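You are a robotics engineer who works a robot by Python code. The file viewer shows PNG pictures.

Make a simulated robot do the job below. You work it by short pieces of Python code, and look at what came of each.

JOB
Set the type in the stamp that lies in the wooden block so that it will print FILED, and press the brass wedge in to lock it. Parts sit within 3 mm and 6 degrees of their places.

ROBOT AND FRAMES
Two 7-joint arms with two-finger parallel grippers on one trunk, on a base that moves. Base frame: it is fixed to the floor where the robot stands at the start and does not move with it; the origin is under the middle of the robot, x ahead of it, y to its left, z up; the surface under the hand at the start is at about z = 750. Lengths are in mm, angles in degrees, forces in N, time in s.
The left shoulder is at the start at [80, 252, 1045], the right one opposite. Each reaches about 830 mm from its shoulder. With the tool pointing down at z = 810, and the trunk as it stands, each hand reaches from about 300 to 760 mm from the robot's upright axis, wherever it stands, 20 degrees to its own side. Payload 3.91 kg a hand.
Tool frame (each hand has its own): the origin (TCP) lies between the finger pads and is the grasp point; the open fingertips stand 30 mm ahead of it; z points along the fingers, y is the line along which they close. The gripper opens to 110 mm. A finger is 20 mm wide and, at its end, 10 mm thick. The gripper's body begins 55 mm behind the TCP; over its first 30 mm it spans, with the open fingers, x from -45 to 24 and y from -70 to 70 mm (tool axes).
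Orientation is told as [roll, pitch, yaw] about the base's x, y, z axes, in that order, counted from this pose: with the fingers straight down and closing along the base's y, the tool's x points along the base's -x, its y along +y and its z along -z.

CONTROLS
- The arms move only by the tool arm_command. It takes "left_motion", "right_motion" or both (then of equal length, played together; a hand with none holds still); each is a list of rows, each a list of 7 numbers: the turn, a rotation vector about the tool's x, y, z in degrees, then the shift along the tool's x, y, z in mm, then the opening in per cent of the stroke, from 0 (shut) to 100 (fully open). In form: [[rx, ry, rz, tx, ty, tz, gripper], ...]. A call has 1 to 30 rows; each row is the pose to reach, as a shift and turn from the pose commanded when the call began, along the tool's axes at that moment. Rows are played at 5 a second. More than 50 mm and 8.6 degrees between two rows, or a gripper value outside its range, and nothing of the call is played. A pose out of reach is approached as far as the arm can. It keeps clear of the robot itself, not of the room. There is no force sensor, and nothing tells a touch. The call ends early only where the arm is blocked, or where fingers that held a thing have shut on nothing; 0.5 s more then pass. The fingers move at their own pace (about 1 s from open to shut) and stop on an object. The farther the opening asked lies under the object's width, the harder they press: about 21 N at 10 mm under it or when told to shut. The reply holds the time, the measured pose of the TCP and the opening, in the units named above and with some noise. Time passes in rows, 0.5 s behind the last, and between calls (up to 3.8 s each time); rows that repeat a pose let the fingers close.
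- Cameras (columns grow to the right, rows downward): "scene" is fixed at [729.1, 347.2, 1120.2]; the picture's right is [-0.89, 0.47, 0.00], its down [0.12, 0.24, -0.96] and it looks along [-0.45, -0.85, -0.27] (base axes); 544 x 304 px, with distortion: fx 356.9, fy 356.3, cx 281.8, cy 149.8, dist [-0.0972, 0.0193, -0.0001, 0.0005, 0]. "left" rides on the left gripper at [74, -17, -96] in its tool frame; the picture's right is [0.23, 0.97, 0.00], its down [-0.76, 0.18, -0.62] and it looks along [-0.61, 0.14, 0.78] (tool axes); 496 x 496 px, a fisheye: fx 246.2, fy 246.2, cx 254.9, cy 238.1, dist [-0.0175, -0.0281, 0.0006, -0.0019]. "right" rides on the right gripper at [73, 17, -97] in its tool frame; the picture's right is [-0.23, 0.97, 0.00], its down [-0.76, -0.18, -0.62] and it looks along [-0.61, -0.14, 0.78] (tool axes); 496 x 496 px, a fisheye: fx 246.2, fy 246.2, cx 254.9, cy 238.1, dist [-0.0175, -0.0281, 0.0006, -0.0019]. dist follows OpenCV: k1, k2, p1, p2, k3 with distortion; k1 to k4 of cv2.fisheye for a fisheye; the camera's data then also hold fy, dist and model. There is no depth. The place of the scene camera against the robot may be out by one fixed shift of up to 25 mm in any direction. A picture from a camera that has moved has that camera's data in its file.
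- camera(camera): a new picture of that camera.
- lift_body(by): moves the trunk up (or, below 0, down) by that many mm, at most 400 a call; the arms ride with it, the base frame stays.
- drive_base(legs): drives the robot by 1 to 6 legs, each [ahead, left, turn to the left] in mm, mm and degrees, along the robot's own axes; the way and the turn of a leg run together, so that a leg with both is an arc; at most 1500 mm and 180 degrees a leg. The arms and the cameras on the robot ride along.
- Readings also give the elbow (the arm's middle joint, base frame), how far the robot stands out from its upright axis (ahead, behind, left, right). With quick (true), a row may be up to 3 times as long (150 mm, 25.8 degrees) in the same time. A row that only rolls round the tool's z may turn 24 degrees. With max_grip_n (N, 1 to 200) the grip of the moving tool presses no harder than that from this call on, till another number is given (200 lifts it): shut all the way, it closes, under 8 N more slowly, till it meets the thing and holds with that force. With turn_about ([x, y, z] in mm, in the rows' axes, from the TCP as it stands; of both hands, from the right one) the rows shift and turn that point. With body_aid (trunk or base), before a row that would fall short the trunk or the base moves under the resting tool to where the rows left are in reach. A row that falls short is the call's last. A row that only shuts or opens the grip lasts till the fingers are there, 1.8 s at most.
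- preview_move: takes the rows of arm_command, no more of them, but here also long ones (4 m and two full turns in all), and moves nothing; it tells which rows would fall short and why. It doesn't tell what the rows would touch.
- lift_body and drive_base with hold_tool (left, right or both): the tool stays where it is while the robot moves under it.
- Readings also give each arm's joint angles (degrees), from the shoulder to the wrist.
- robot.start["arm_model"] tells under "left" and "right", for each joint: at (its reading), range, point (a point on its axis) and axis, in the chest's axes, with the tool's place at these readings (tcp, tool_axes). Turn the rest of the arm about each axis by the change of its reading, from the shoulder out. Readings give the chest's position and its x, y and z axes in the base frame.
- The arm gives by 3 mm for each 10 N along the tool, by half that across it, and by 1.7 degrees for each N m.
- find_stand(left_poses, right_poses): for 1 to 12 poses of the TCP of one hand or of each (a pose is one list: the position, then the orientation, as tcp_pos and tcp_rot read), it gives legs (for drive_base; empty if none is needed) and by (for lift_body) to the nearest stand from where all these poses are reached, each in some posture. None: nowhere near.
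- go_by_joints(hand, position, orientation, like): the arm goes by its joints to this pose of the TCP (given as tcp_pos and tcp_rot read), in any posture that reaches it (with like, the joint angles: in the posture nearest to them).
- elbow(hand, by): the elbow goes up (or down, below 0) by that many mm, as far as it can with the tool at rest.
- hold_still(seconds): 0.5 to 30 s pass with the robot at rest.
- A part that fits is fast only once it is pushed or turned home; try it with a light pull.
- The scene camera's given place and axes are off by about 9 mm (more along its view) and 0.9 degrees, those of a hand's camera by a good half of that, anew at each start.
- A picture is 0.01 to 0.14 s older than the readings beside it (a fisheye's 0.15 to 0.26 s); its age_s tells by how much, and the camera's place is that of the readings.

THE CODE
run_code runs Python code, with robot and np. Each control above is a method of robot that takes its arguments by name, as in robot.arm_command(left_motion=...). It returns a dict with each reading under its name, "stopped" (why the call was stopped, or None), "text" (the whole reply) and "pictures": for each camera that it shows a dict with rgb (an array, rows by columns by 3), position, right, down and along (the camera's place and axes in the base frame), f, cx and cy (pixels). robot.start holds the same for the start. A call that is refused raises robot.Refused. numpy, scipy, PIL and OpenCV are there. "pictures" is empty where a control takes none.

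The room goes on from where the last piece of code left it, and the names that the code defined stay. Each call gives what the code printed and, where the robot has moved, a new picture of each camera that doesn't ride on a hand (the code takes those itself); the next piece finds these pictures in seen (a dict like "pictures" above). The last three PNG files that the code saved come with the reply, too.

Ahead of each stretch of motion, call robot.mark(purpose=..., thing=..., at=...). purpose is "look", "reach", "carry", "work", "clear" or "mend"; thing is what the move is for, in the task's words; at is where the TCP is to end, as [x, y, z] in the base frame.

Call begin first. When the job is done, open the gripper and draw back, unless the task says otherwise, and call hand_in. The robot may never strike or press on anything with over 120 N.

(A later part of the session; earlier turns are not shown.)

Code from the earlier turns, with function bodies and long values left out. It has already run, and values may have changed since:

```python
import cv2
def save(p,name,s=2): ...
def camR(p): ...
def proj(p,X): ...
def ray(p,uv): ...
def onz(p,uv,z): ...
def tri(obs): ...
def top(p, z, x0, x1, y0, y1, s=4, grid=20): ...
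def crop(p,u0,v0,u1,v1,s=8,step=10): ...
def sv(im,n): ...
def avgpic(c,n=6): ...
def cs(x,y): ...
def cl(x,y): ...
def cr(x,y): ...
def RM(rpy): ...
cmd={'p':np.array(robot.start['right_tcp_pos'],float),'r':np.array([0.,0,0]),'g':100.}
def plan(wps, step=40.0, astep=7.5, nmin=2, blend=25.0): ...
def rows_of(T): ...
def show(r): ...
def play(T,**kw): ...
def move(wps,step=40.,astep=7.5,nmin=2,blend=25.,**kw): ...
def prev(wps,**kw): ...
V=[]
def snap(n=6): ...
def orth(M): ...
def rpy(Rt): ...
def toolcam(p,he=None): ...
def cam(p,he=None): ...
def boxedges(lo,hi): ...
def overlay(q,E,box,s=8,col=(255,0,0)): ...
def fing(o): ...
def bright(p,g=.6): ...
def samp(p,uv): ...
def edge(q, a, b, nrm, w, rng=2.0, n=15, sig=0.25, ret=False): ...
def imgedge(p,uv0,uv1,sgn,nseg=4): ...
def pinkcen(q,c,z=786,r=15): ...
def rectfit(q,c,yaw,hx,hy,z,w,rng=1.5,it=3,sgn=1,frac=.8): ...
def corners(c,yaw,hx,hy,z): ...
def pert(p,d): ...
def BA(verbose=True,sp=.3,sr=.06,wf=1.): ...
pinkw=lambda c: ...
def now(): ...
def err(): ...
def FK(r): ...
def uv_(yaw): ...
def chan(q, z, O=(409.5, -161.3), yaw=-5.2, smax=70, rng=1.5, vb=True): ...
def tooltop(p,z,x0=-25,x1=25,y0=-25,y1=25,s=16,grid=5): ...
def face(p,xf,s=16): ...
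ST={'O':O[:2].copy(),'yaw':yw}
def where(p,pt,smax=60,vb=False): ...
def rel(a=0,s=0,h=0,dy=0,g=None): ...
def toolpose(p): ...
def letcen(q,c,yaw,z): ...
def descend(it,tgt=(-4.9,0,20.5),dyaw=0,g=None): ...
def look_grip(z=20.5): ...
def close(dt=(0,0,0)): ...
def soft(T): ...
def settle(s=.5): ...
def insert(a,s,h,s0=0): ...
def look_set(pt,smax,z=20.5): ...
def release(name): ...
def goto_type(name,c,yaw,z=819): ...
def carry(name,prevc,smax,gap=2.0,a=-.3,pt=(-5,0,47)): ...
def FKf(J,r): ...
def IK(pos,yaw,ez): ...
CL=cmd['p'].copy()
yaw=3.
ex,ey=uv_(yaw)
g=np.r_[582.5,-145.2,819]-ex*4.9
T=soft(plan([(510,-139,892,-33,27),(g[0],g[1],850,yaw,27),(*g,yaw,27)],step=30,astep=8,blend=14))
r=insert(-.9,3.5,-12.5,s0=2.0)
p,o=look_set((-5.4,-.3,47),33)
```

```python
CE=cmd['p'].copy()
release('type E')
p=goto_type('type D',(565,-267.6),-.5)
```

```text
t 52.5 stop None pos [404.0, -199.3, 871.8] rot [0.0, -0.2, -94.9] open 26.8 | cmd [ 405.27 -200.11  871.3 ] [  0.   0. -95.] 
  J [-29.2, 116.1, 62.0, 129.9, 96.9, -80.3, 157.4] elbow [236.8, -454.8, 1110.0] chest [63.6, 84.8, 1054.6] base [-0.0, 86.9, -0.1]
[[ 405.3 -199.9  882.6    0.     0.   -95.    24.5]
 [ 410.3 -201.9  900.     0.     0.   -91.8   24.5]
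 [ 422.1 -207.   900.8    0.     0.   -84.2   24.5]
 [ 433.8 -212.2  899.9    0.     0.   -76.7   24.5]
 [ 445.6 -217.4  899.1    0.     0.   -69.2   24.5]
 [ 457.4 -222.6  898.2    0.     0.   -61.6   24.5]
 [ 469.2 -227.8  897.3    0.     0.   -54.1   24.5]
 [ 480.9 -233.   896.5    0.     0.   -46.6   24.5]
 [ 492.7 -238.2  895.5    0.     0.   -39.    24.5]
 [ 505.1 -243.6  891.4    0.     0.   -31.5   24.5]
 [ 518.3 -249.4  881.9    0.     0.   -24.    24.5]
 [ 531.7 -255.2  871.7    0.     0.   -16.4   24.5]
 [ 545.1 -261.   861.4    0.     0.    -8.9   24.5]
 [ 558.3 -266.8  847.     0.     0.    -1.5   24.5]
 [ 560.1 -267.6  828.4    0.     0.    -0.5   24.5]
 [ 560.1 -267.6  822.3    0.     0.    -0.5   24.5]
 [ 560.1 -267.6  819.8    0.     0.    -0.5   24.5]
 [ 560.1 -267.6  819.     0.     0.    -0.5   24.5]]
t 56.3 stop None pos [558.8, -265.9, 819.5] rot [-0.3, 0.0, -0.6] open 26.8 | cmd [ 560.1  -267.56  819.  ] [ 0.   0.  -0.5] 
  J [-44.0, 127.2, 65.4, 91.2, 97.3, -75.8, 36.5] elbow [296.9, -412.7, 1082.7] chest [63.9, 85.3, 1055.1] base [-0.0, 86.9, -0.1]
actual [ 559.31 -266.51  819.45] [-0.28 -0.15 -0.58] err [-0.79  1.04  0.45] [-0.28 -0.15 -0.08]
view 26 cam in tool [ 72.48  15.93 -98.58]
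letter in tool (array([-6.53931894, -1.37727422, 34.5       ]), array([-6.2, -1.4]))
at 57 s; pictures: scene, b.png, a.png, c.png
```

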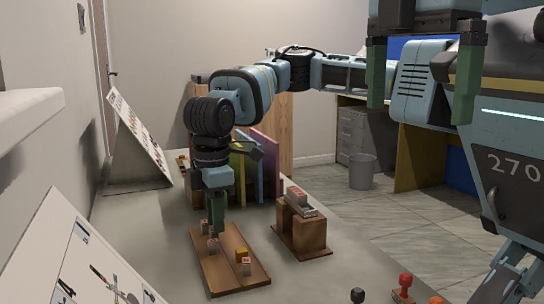

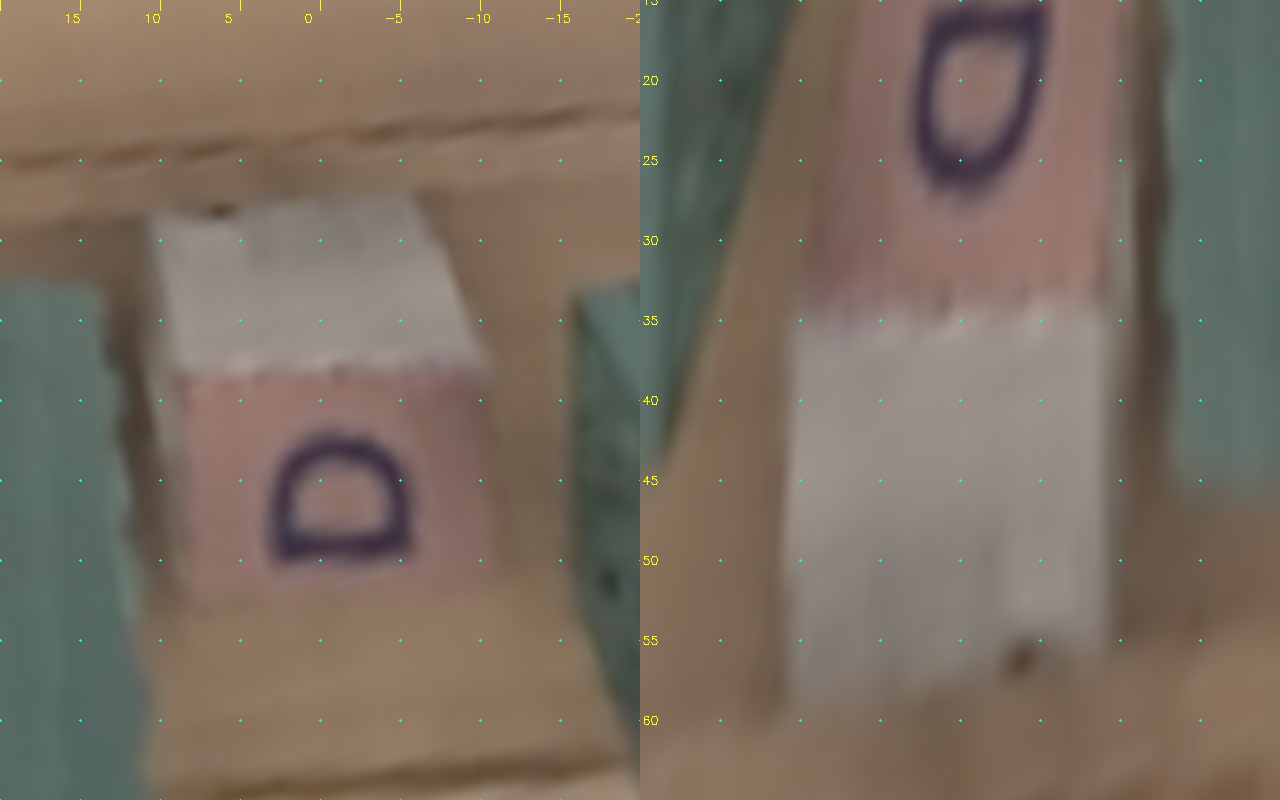

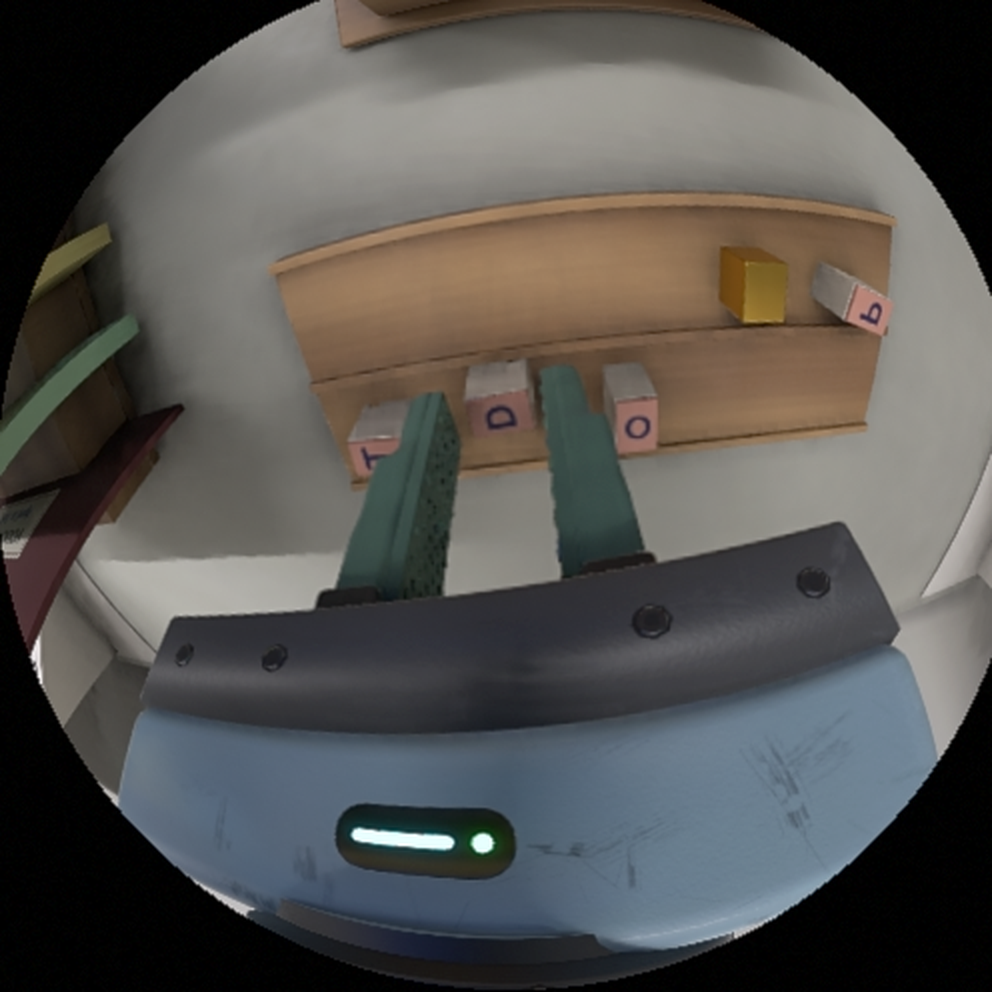

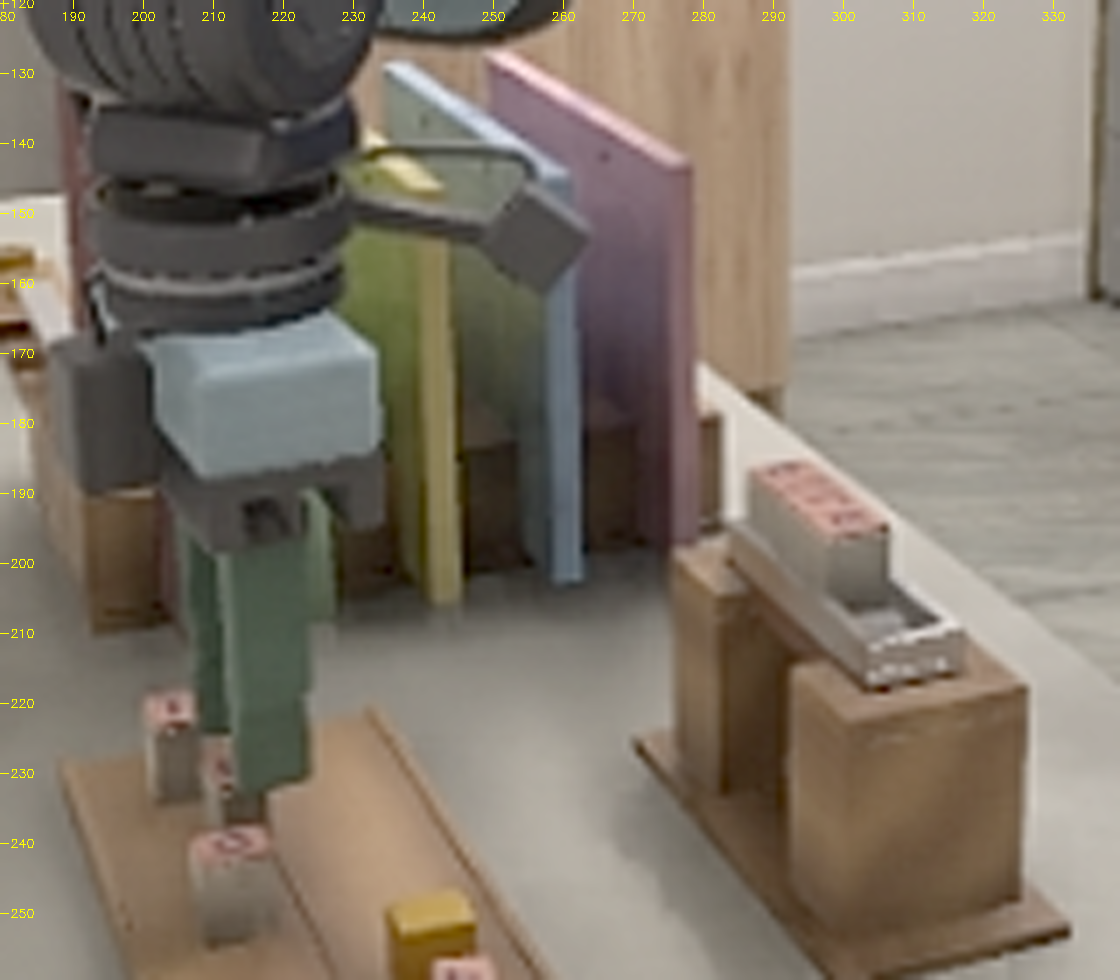

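```python
r=descend((-5.6,-1.1,34.6),dyaw=-.6)
r=close(); p=look_grip()
if 17<r['right_opening']<21:
    ST['O']=np.array([408.6,-163.]); ST['yaw']=-5.
    p,o=carry('type D',CE,23,gap=2.0,a=0)
```

```text
t 58.2 stop None pos [561.7, -268.1, 804.7] rot [-0.4, -0.1, -1.0] open 26.8 | cmd [ 560.79 -268.66  804.9 ] [ 0.   0.  -1.1] 
  J [-45.3, 127.6, 64.7, 90.4, 96.8, -73.9, 36.7] elbow [302.1, -414.6, 1079.0] chest [63.9, 85.4, 1055.1] base [-0.0, 86.9, -0.1]
t 58.8 stop None pos [561.9, -268.2, 804.9] rot [-0.4, -0.1, -1.0] open 19.1 | cmd [ 560.79 -268.66  804.9 ] [ 0.   0.  -1.1] 
  J [-45.3, 127.6, 64.7, 90.4, 96.7, -73.9, 36.7] elbow [302.1, -414.6, 1079.0] chest [63.9, 85.3, 1055.1] base [-0.0, 86.9, -0.1]
view 27 cam in tool [ 72.44  16.55 -98.94]
[[ 454.9 -210.3  903.1    0.     0.   -68.5    0. ]
 [ 440.9 -202.4  903.7    0.     0.   -76.2    0. ]
 [ 427.  -194.6  904.2    0.     0.   -83.9    0. ]
 [ 413.  -186.7  904.     0.     0.   -91.5    0. ]
 [ 406.7 -183.8  892.5    0.     0.   -95.     0. ]
 [ 406.7 -184.   886.7    0.     0.   -95.     0. ]
 [ 406.7 -184.1  884.3    0.     0.   -95.     0. ]
 [ 406.7 -184.2  883.6    0.     0.   -95.     0. ]]
t 62.8 stop None pos [407.4, -184.7, 883.8] rot [-0.3, 0.1, -95.1] open 19.1 | cmd [ 406.67 -184.17  883.6 ] [  0.   0. -95.] 
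  J [-28.4, 119.2, 63.2, 129.1, 99.6, -80.4, 159.2] elbow [250.7, -444.2, 1118.4] chest [63.9, 85.3, 1054.9] base [-0.0, 86.9, -0.1]
actual [ 408.32 -183.16  883.39] [ -0.17  -0.05 -95.  ] err [ 1.66  1.01 -0.21] [-0.17 -0.05 -0.  ]
view 28 cam in tool [ 74.7   17.26 -98.26]
stamp O [ 407.85 -162.38  832.6 ] yaw -5.14 w 29.15 | piece across 1.14 s 26.66 h 4.00 dyaw 0.14
at 63 s; pictures: scene, a.png, b.png, c.png
```

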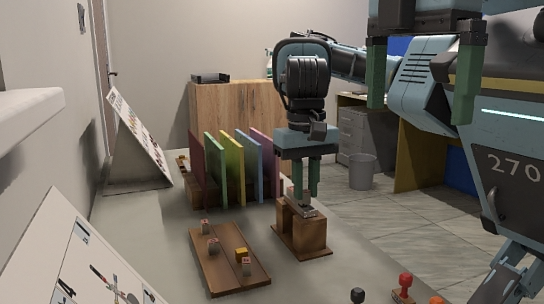

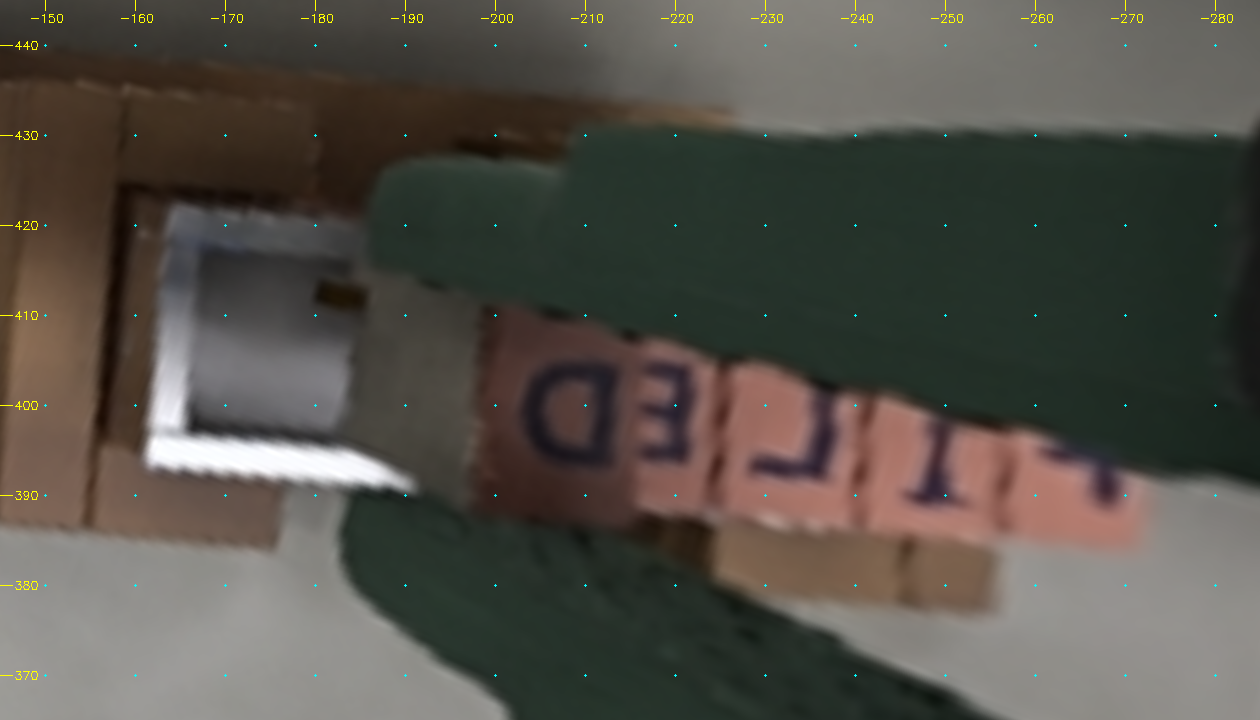

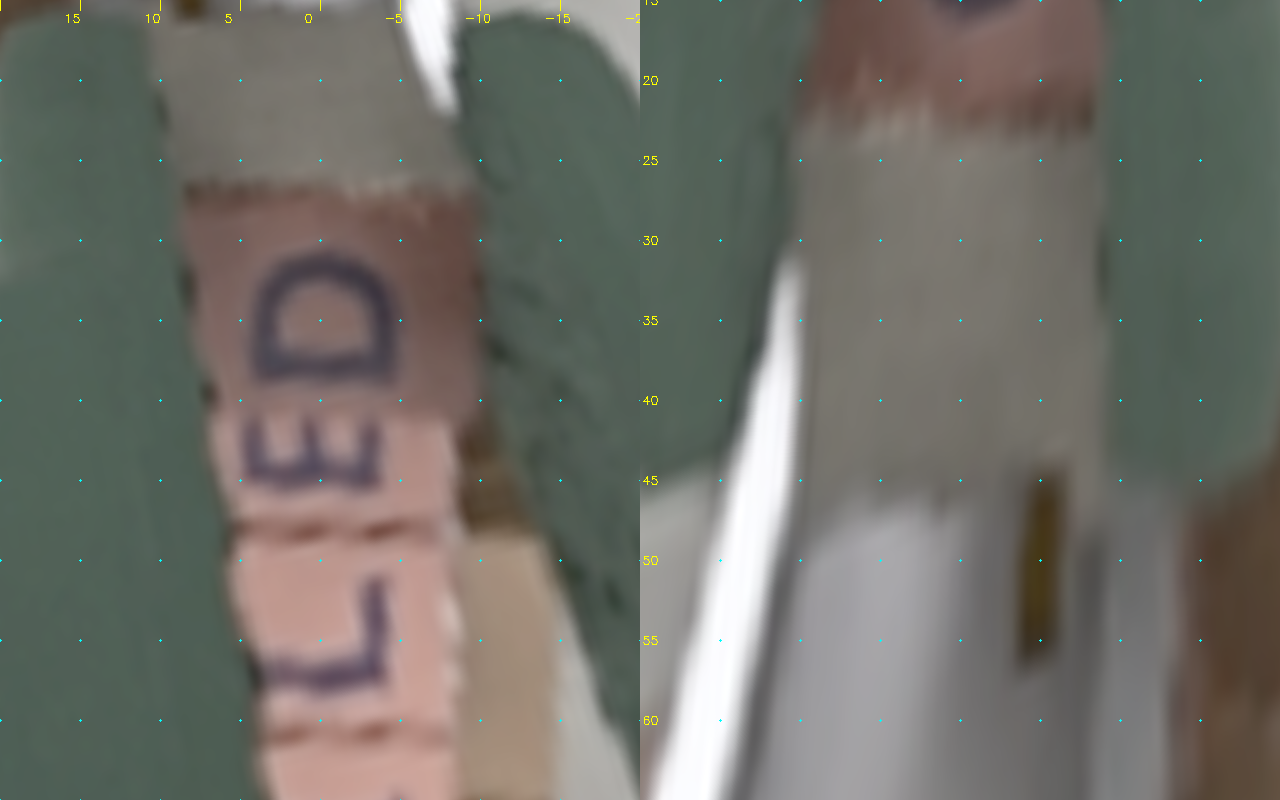

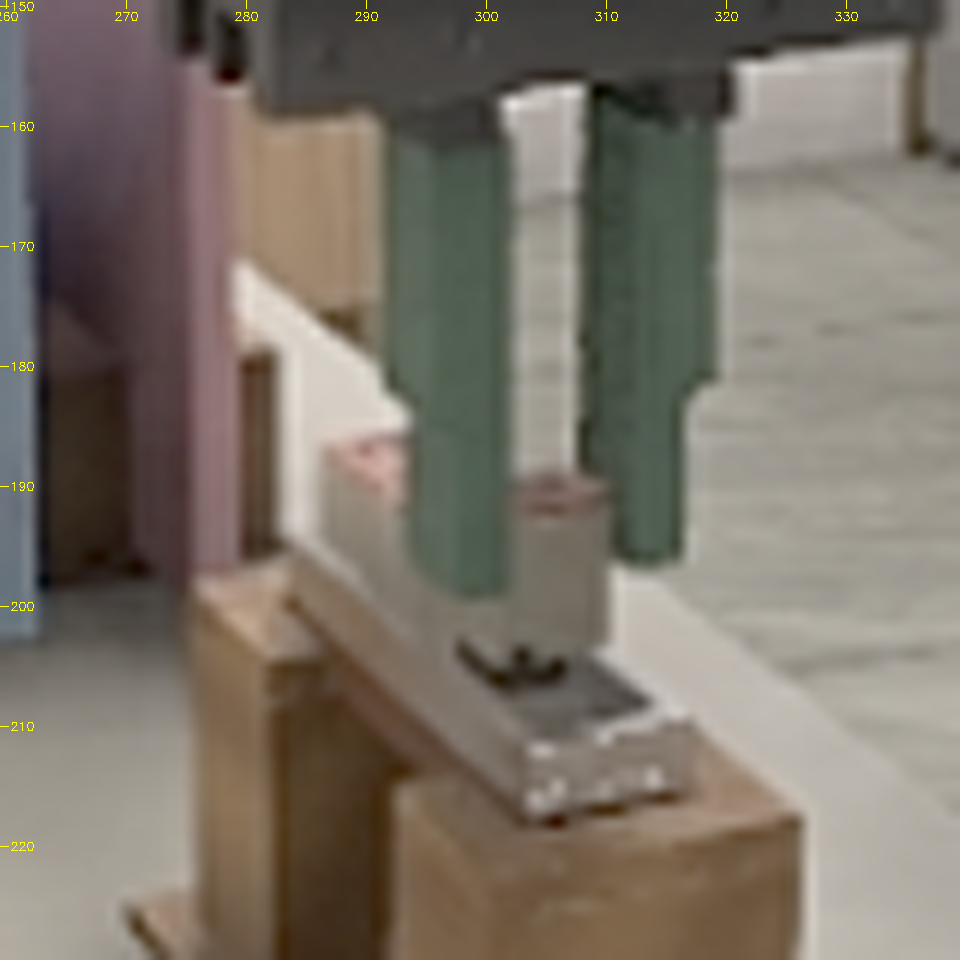

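```python
robot.mark(purpose='carry',thing='type D',at=list(map(float,rel(-1,2.8,-12.6)[:3])))
r=insert(-.9,2.8,-12.6,s0=1.0); err()
p,o=look_set((-4.2,-.3,47),23)
```

```text
t 64.8 stop None pos [405.7, -182.6, 878.7] rot [-0.1, 0.2, -94.9] open 19.2 | cmd [ 405.52 -186.88  871.  ] [  0.   0. -95.] 
  J [-30.2, 118.5, 64.1, 129.4, 98.5, -80.3, 159.2] elbow [249.3, -446.1, 1115.5] chest [62.6, 85.0, 1055.3] base [-0.0, 86.9, -0.1]
actual [ 405.59 -185.29  877.63] [ -0.13   0.22 -94.78] err [0.07 1.6  6.63] [-0.13  0.22  0.22]
view 29 cam in tool [ 70.14  16.73 -97.79]
stamp O [ 409.32 -162.56  832.6 ] yaw -5.57 w 28.20 | piece across -1.79 s 27.50 h -5.74 dyaw 0.67
at 65 s; pictures: scene, a.png, b.png, c.png
```

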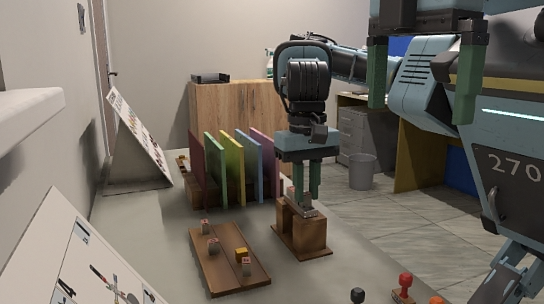

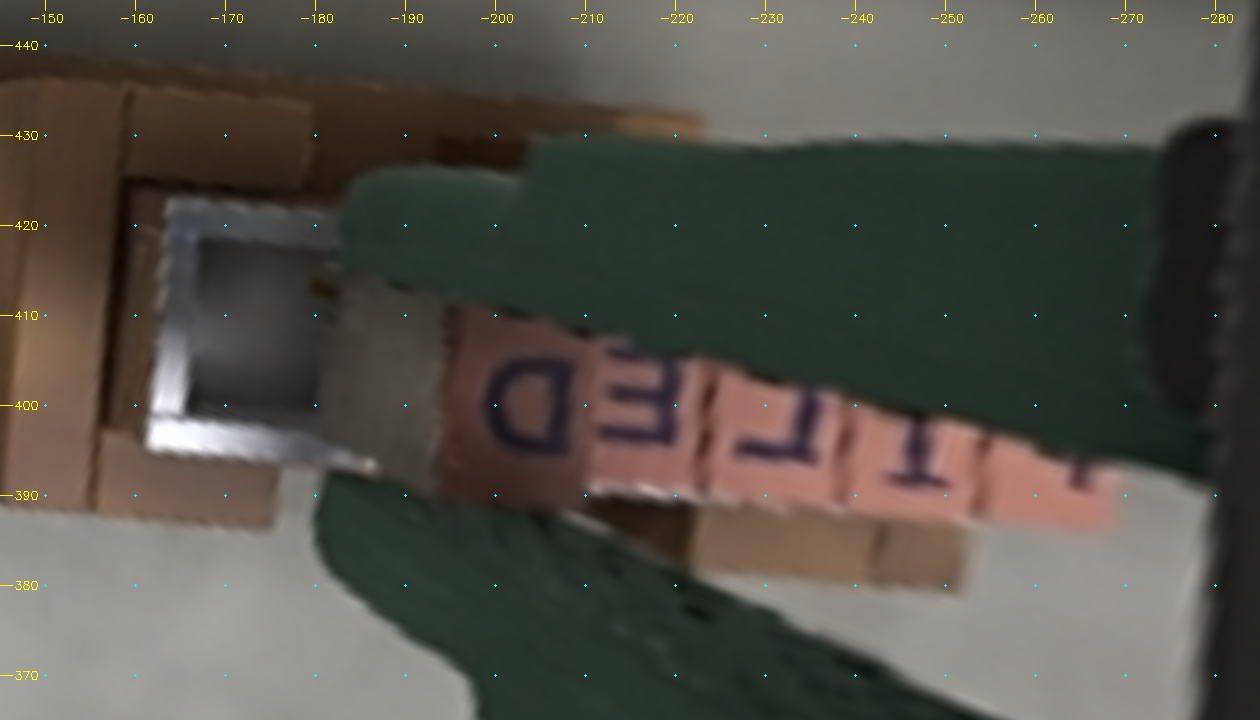

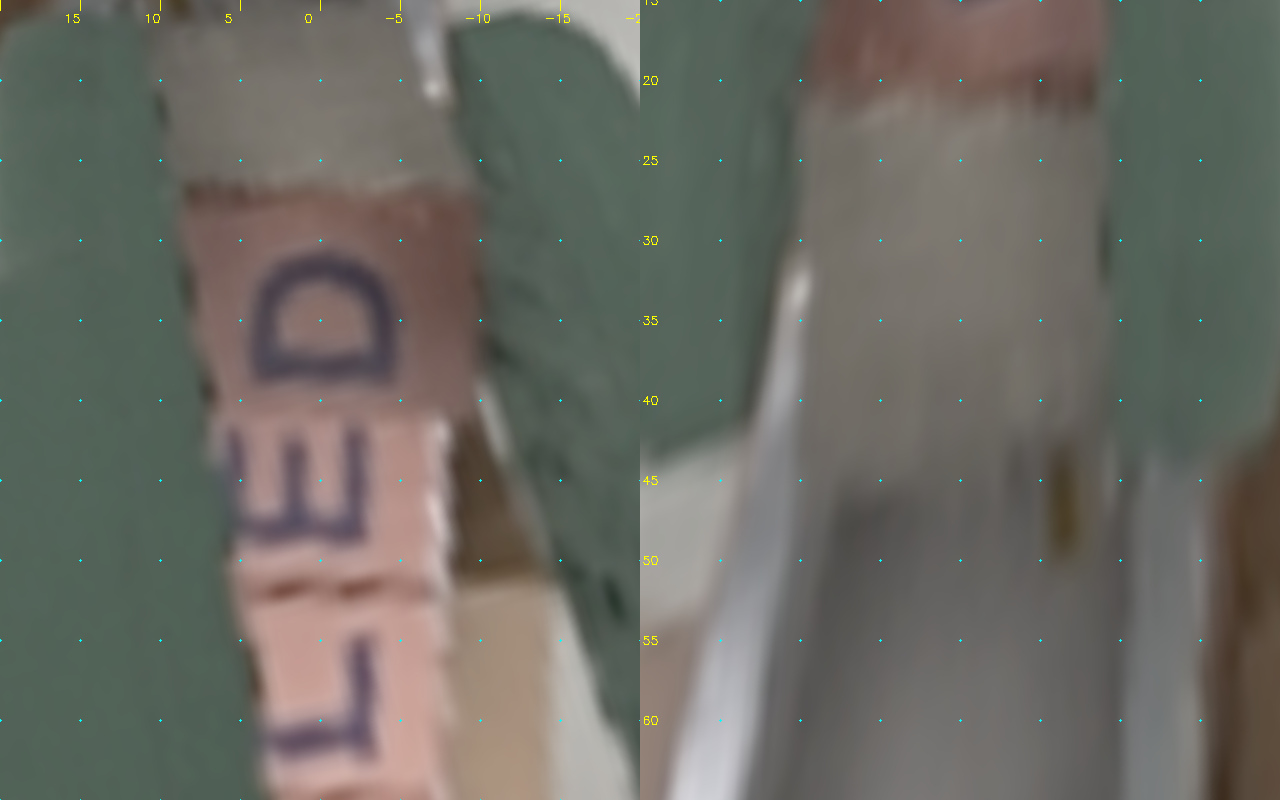

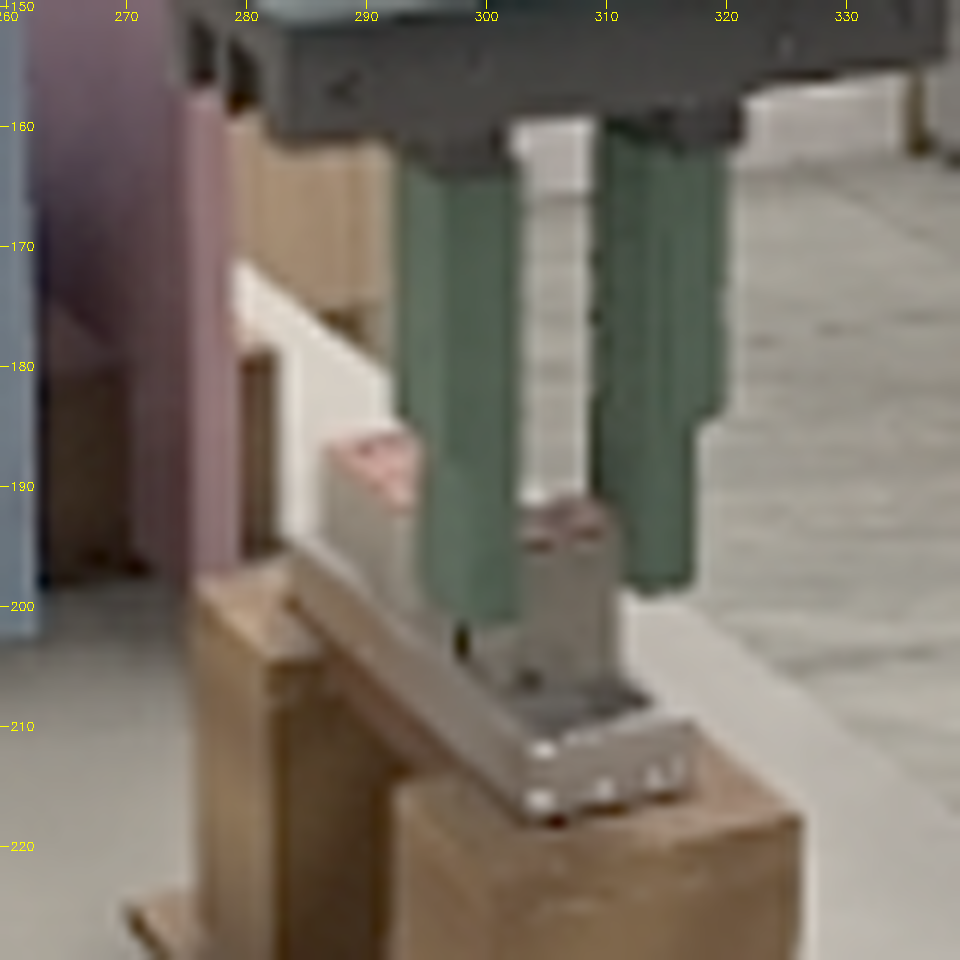

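```python
def vcam(q,X,half=22,n=440):
    X=np.array(X,float); d=X-q['position']; D=np.linalg.norm(d); d/=D
    rgt=np.cross(d,[0,0,1]); rgt/=np.linalg.norm(rgt); dn=np.cross(d,rgt)
    a=np.linspace(-half,half,n); A,B=np.meshgrid(a,a)
    uv=proj(q,X+A[...,None]*rgt+B[...,None]*dn).astype(np.float32)
    im=cv2.remap(q['rgb'],uv[...,0],uv[...,1],cv2.INTER_CUBIC)
    return {'rgb':im,'position':q['position'],'right':rgt,'down':dn,'along':d,'f':D*(n-1)/2/half,'fy':D*(n-1)/2/half,'cx':(n-1)/2,'cy':(n-1)/2,'model':'radial','dist':np.zeros(5)}
WV=[vcam(bright(cam(V[i]),.7),(540,-179,772)) for i in (6,8,11,21,22,26)]
sv(np.vstack([np.hstack([w['rgb'] for w in WV[:3]]),np.hstack([w['rgb'] for w in WV[3:]])]),'w.png')
```

```text
at 65 s; pictures: w.png
```

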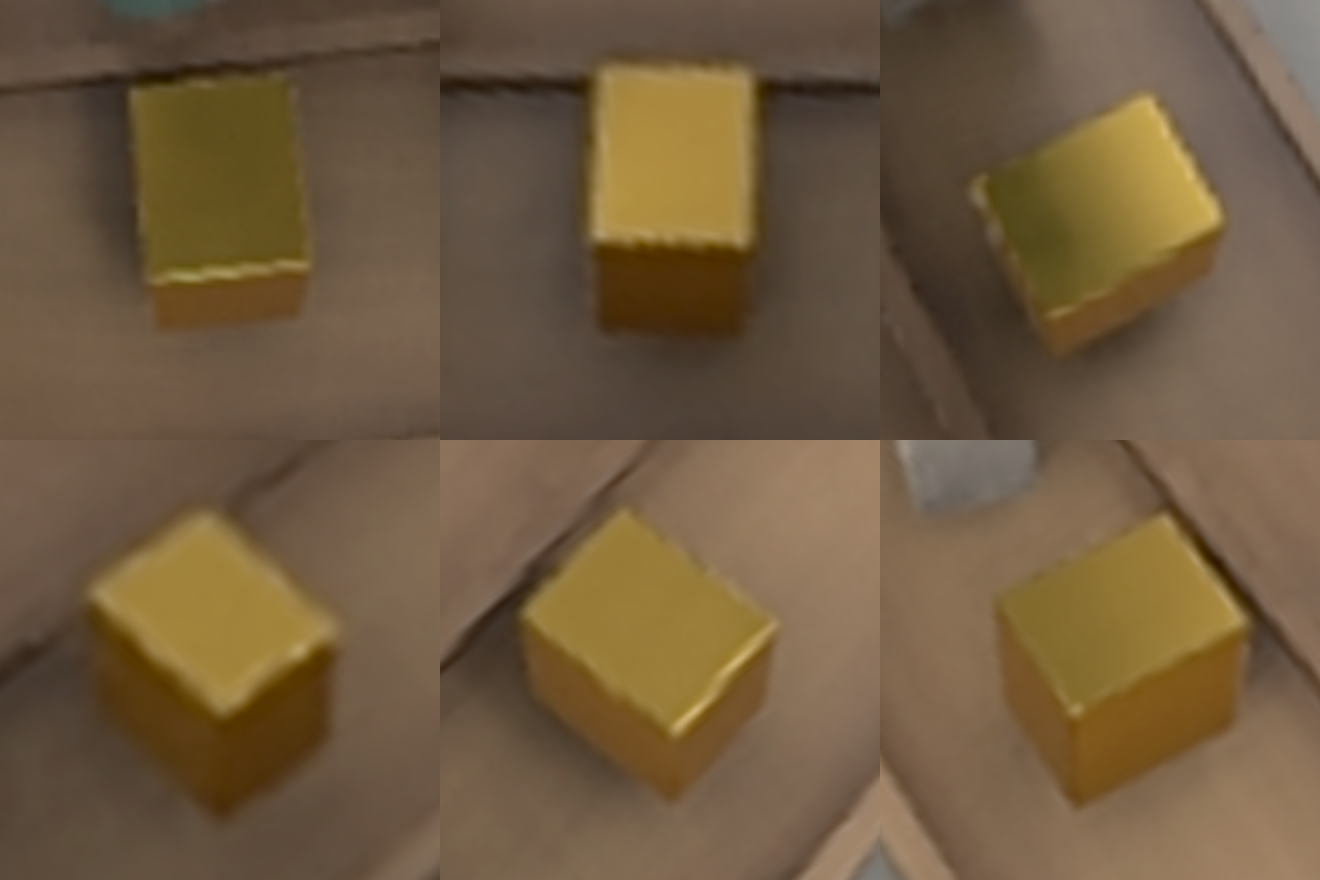

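```python
robot.mark(purpose='mend',thing='type D',at=list(map(float,rel(.8,-1.8,10.8)[:3])))
r=play(np.array([rel(0,-1,4),rel(.2,-1.8,8.5),rel(.7,-1.8,10.8)])); settle(); err()
p,o=look_set((-4.2,-.3,47),23)
```

```text
t 65.7 stop None pos [406.0, -184.6, 880.9] rot [-0.1, 0.0, -95.0] open 19.1 | cmd [ 406.38 -185.15  881.8 ] [  0.   0. -95.] 
  J [-29.5, 118.6, 64.0, 129.6, 98.9, -80.7, 159.4] elbow [245.9, -449.2, 1116.1] chest [62.6, 83.7, 1055.9] base [-0.0, 86.8, -0.1]
actual [ 405.06 -184.87  880.91] [ -0.24  -0.05 -94.95] err [-1.32  0.28 -0.89] [-0.24 -0.05  0.05]
view 30 cam in tool [ 72.37  15.78 -98.43]
stamp O [ 409.32 -162.41  832.6 ] yaw -5.29 w 29.48 | piece across -1.51 s 26.95 h 1.90 dyaw 0.30
at 66 s; pictures: scene, a.png, b.png, c.png
```

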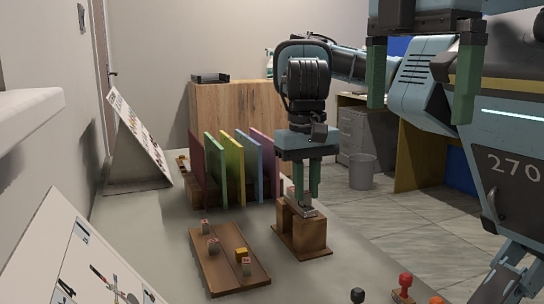

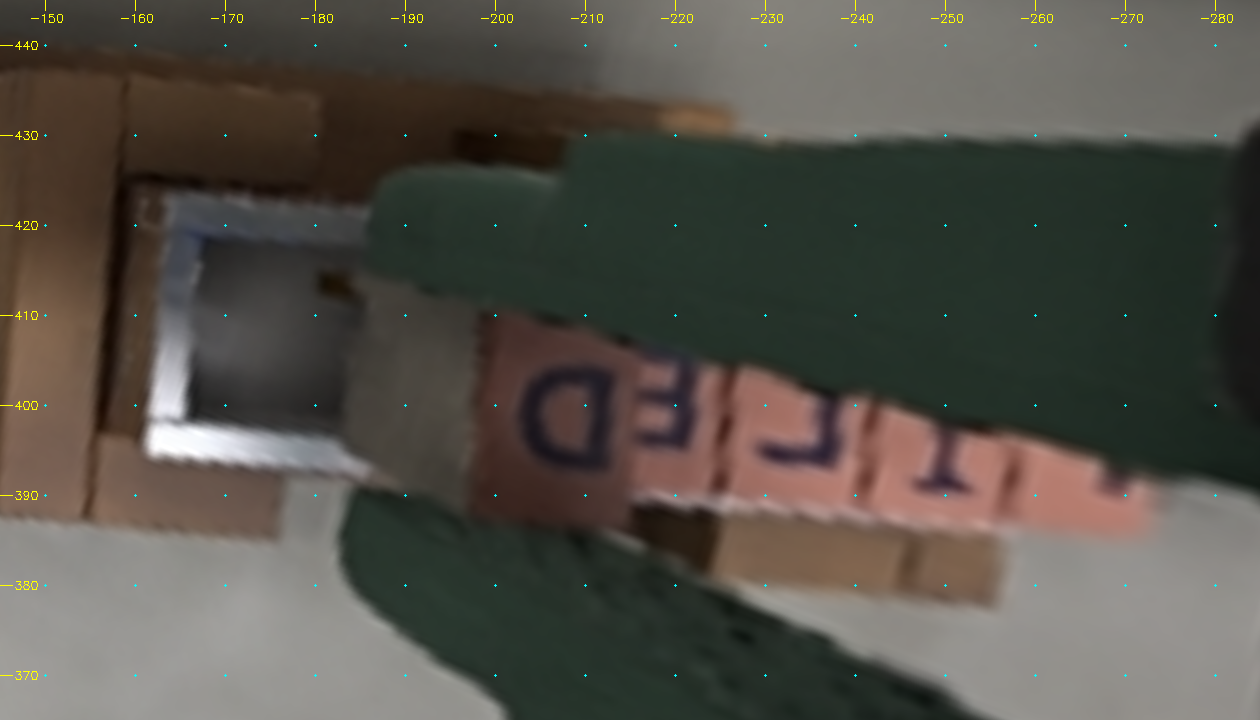

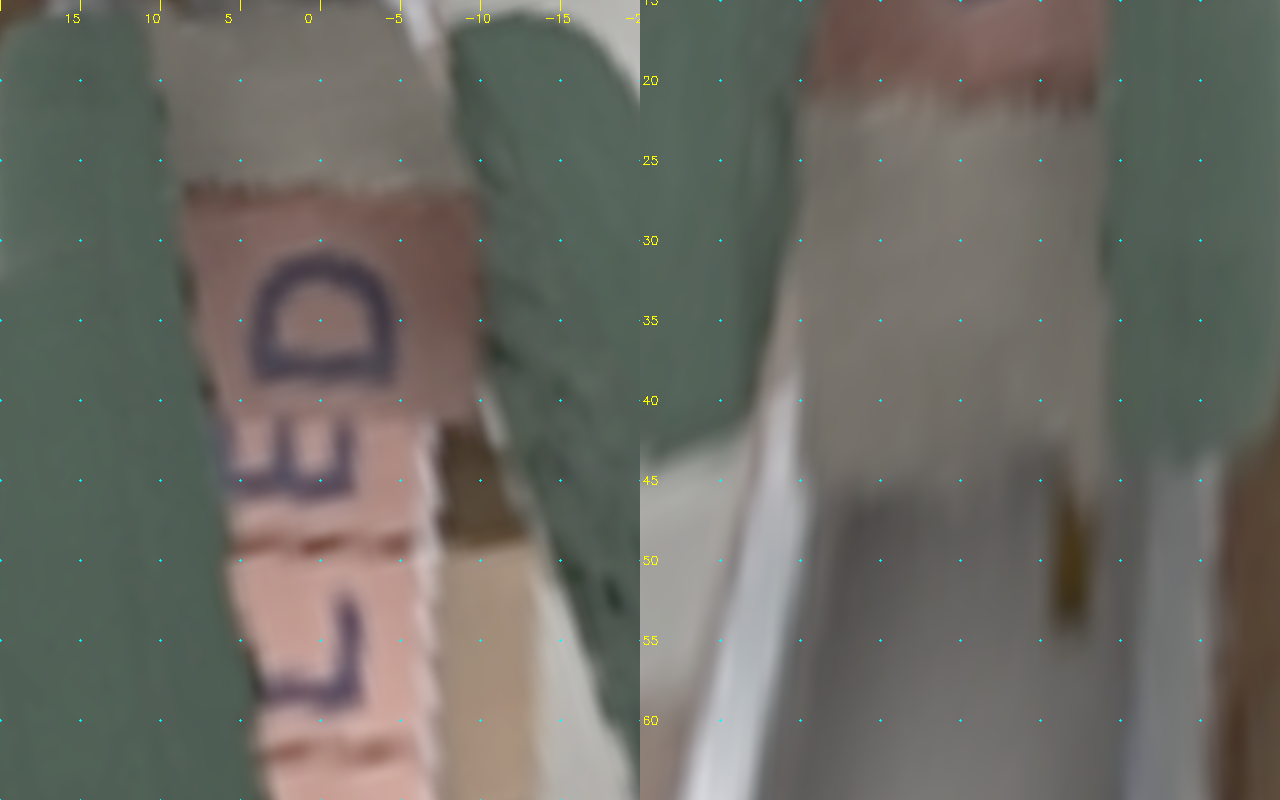

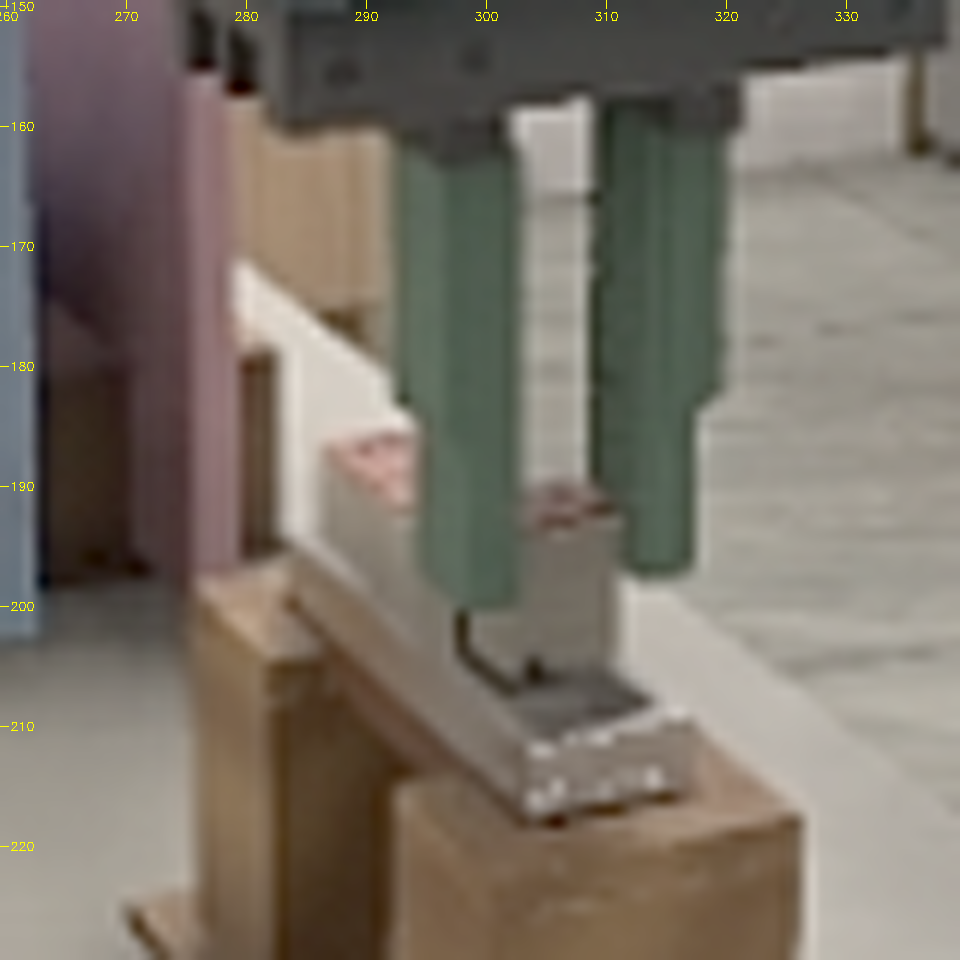

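```python
r=play(np.array([rel(.9,.2,-.3),rel(1.5,.3,-.6)])); settle(); err()
p,o=look_set((-4.2,-.3,47),23)
```

```text
t 66.8 stop None pos [406.6, -185.9, 881.7] rot [-0.1, 0.0, -95.0] open 19.1 | cmd [ 407.85 -185.58  881.2 ] [  0.   0. -95.] 
  J [-29.5, 118.6, 64.0, 129.3, 98.9, -80.7, 159.1] elbow [245.9, -449.2, 1116.1] chest [62.6, 83.8, 1056.0] base [-0.0, 86.9, -0.1]
actual [ 406.46 -186.    879.99] [ -0.14  -0.06 -94.92] err [-1.39 -0.42 -1.21] [-0.14 -0.06  0.08]
view 31 cam in tool [ 72.73  16.56 -97.03]
stamp O [ 409.04 -162.34  832.6 ] yaw -4.86 w 29.23 | piece across -0.10 s 27.65 h 1.46 dyaw -0.12
at 67 s; pictures: scene, a.png, b.png, c.png
```

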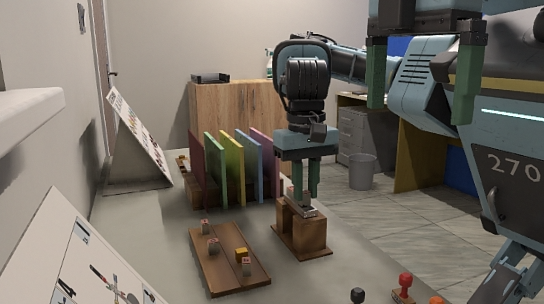

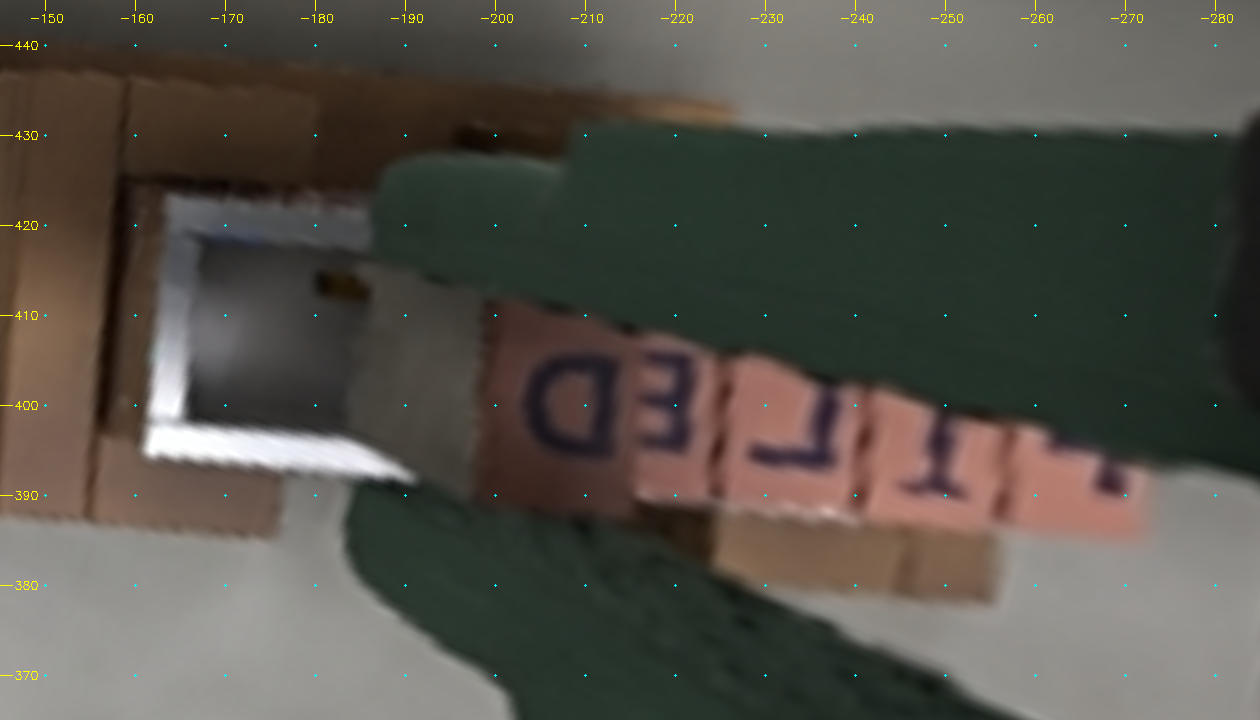

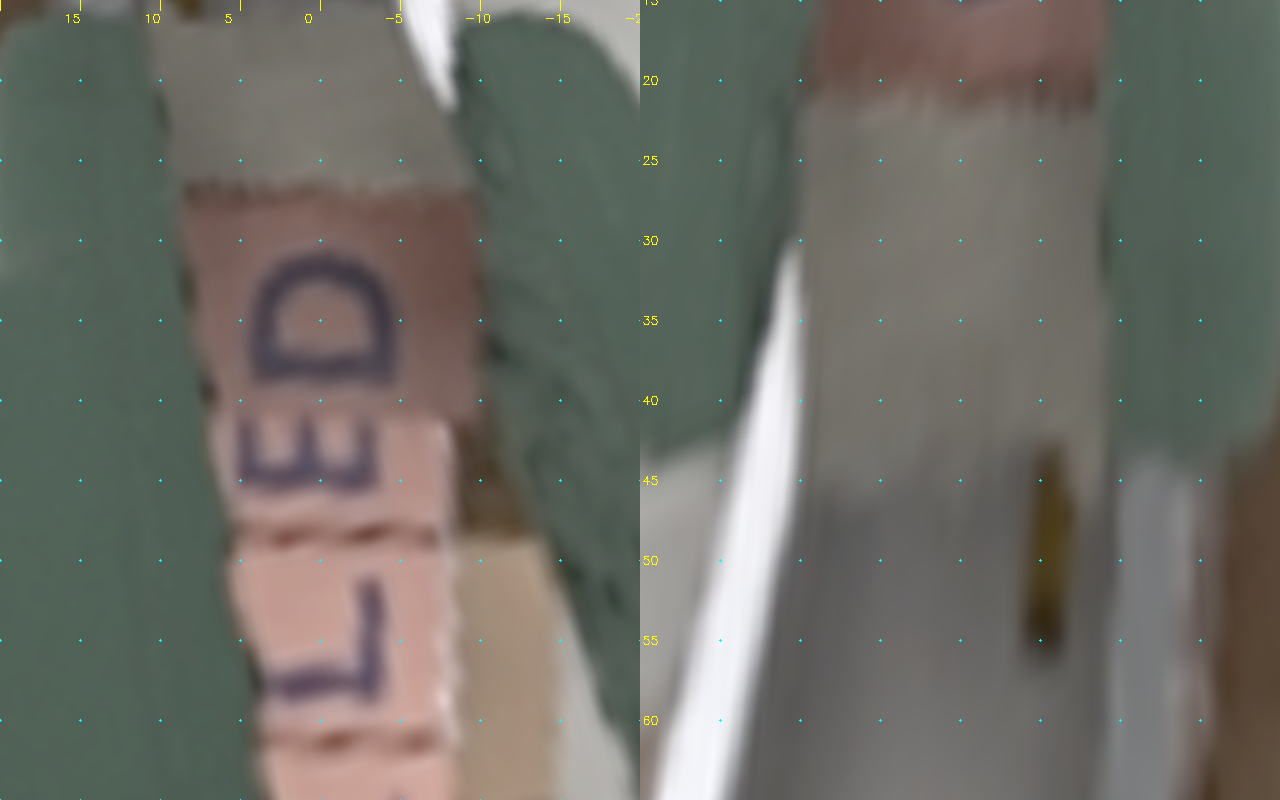

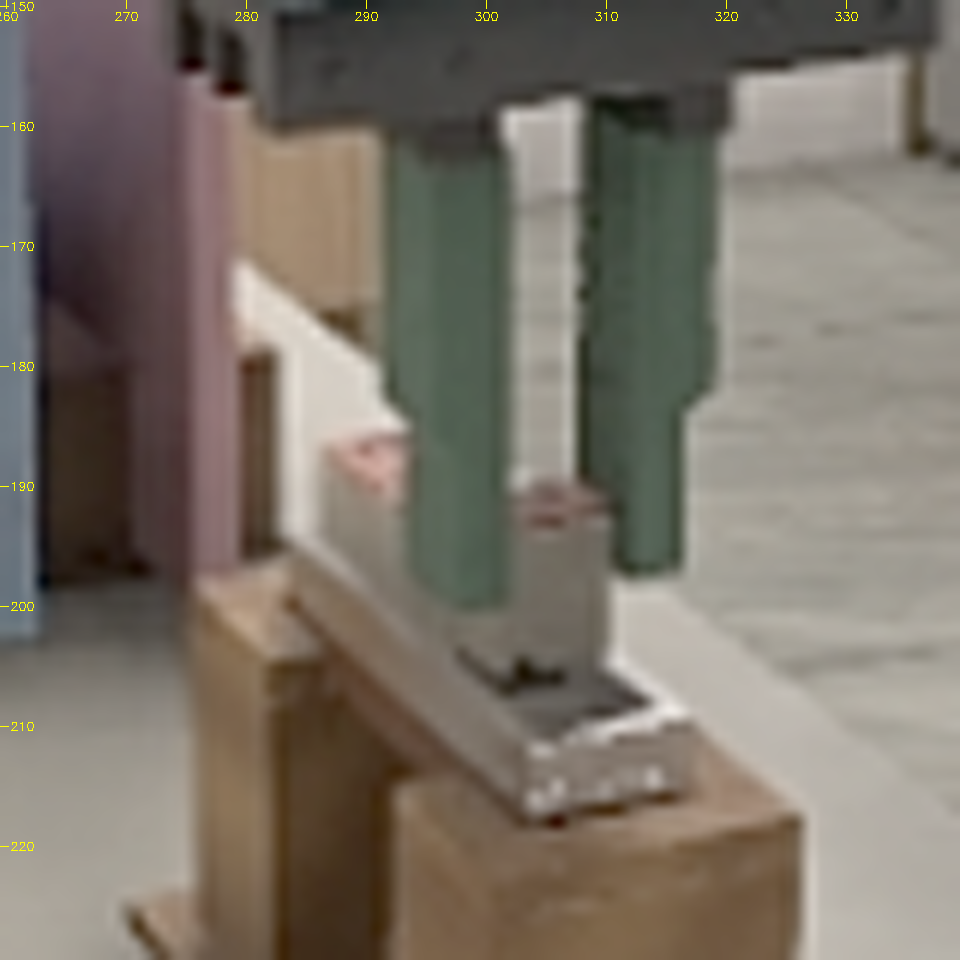

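```python
robot.mark(purpose='carry',thing='type D',at=list(map(float,rel(.1,1.6,-10.1)[:3])))
r=play(np.array([rel(.1,0,-1.5),rel(.15,0,-4),rel(.15,0,-7),rel(.15,.8,-9.2),rel(.15,1.7,-10.1)])); err()
p,o=look_set((-4.2,-.3,47),23)
```

```text
t 68.4 stop None pos [406.3, -185.5, 877.9] rot [0.5, 0.1, -94.7] open 19.1 | cmd [ 407.85 -187.29  871.1 ] [  0.   0. -95.] 
  J [-29.7, 118.6, 63.5, 129.5, 97.9, -80.0, 159.3] elbow [250.6, -446.6, 1114.7] chest [62.2, 84.9, 1055.2] base [-0.0, 86.9, -0.1]
actual [ 407.42 -184.67  877.45] [  0.47  -0.01 -94.76] err [-0.42  2.62  6.35] [ 0.47 -0.01  0.24]
view 32 cam in tool [ 73.91  17.87 -98.22]
stamp O [ 409.08 -161.99  832.6 ] yaw -2.99 w 28.38 | piece across -0.55 s 28.64 h -5.87 dyaw -1.84
at 68 s; pictures: scene, a.png, b.png, c.png
```

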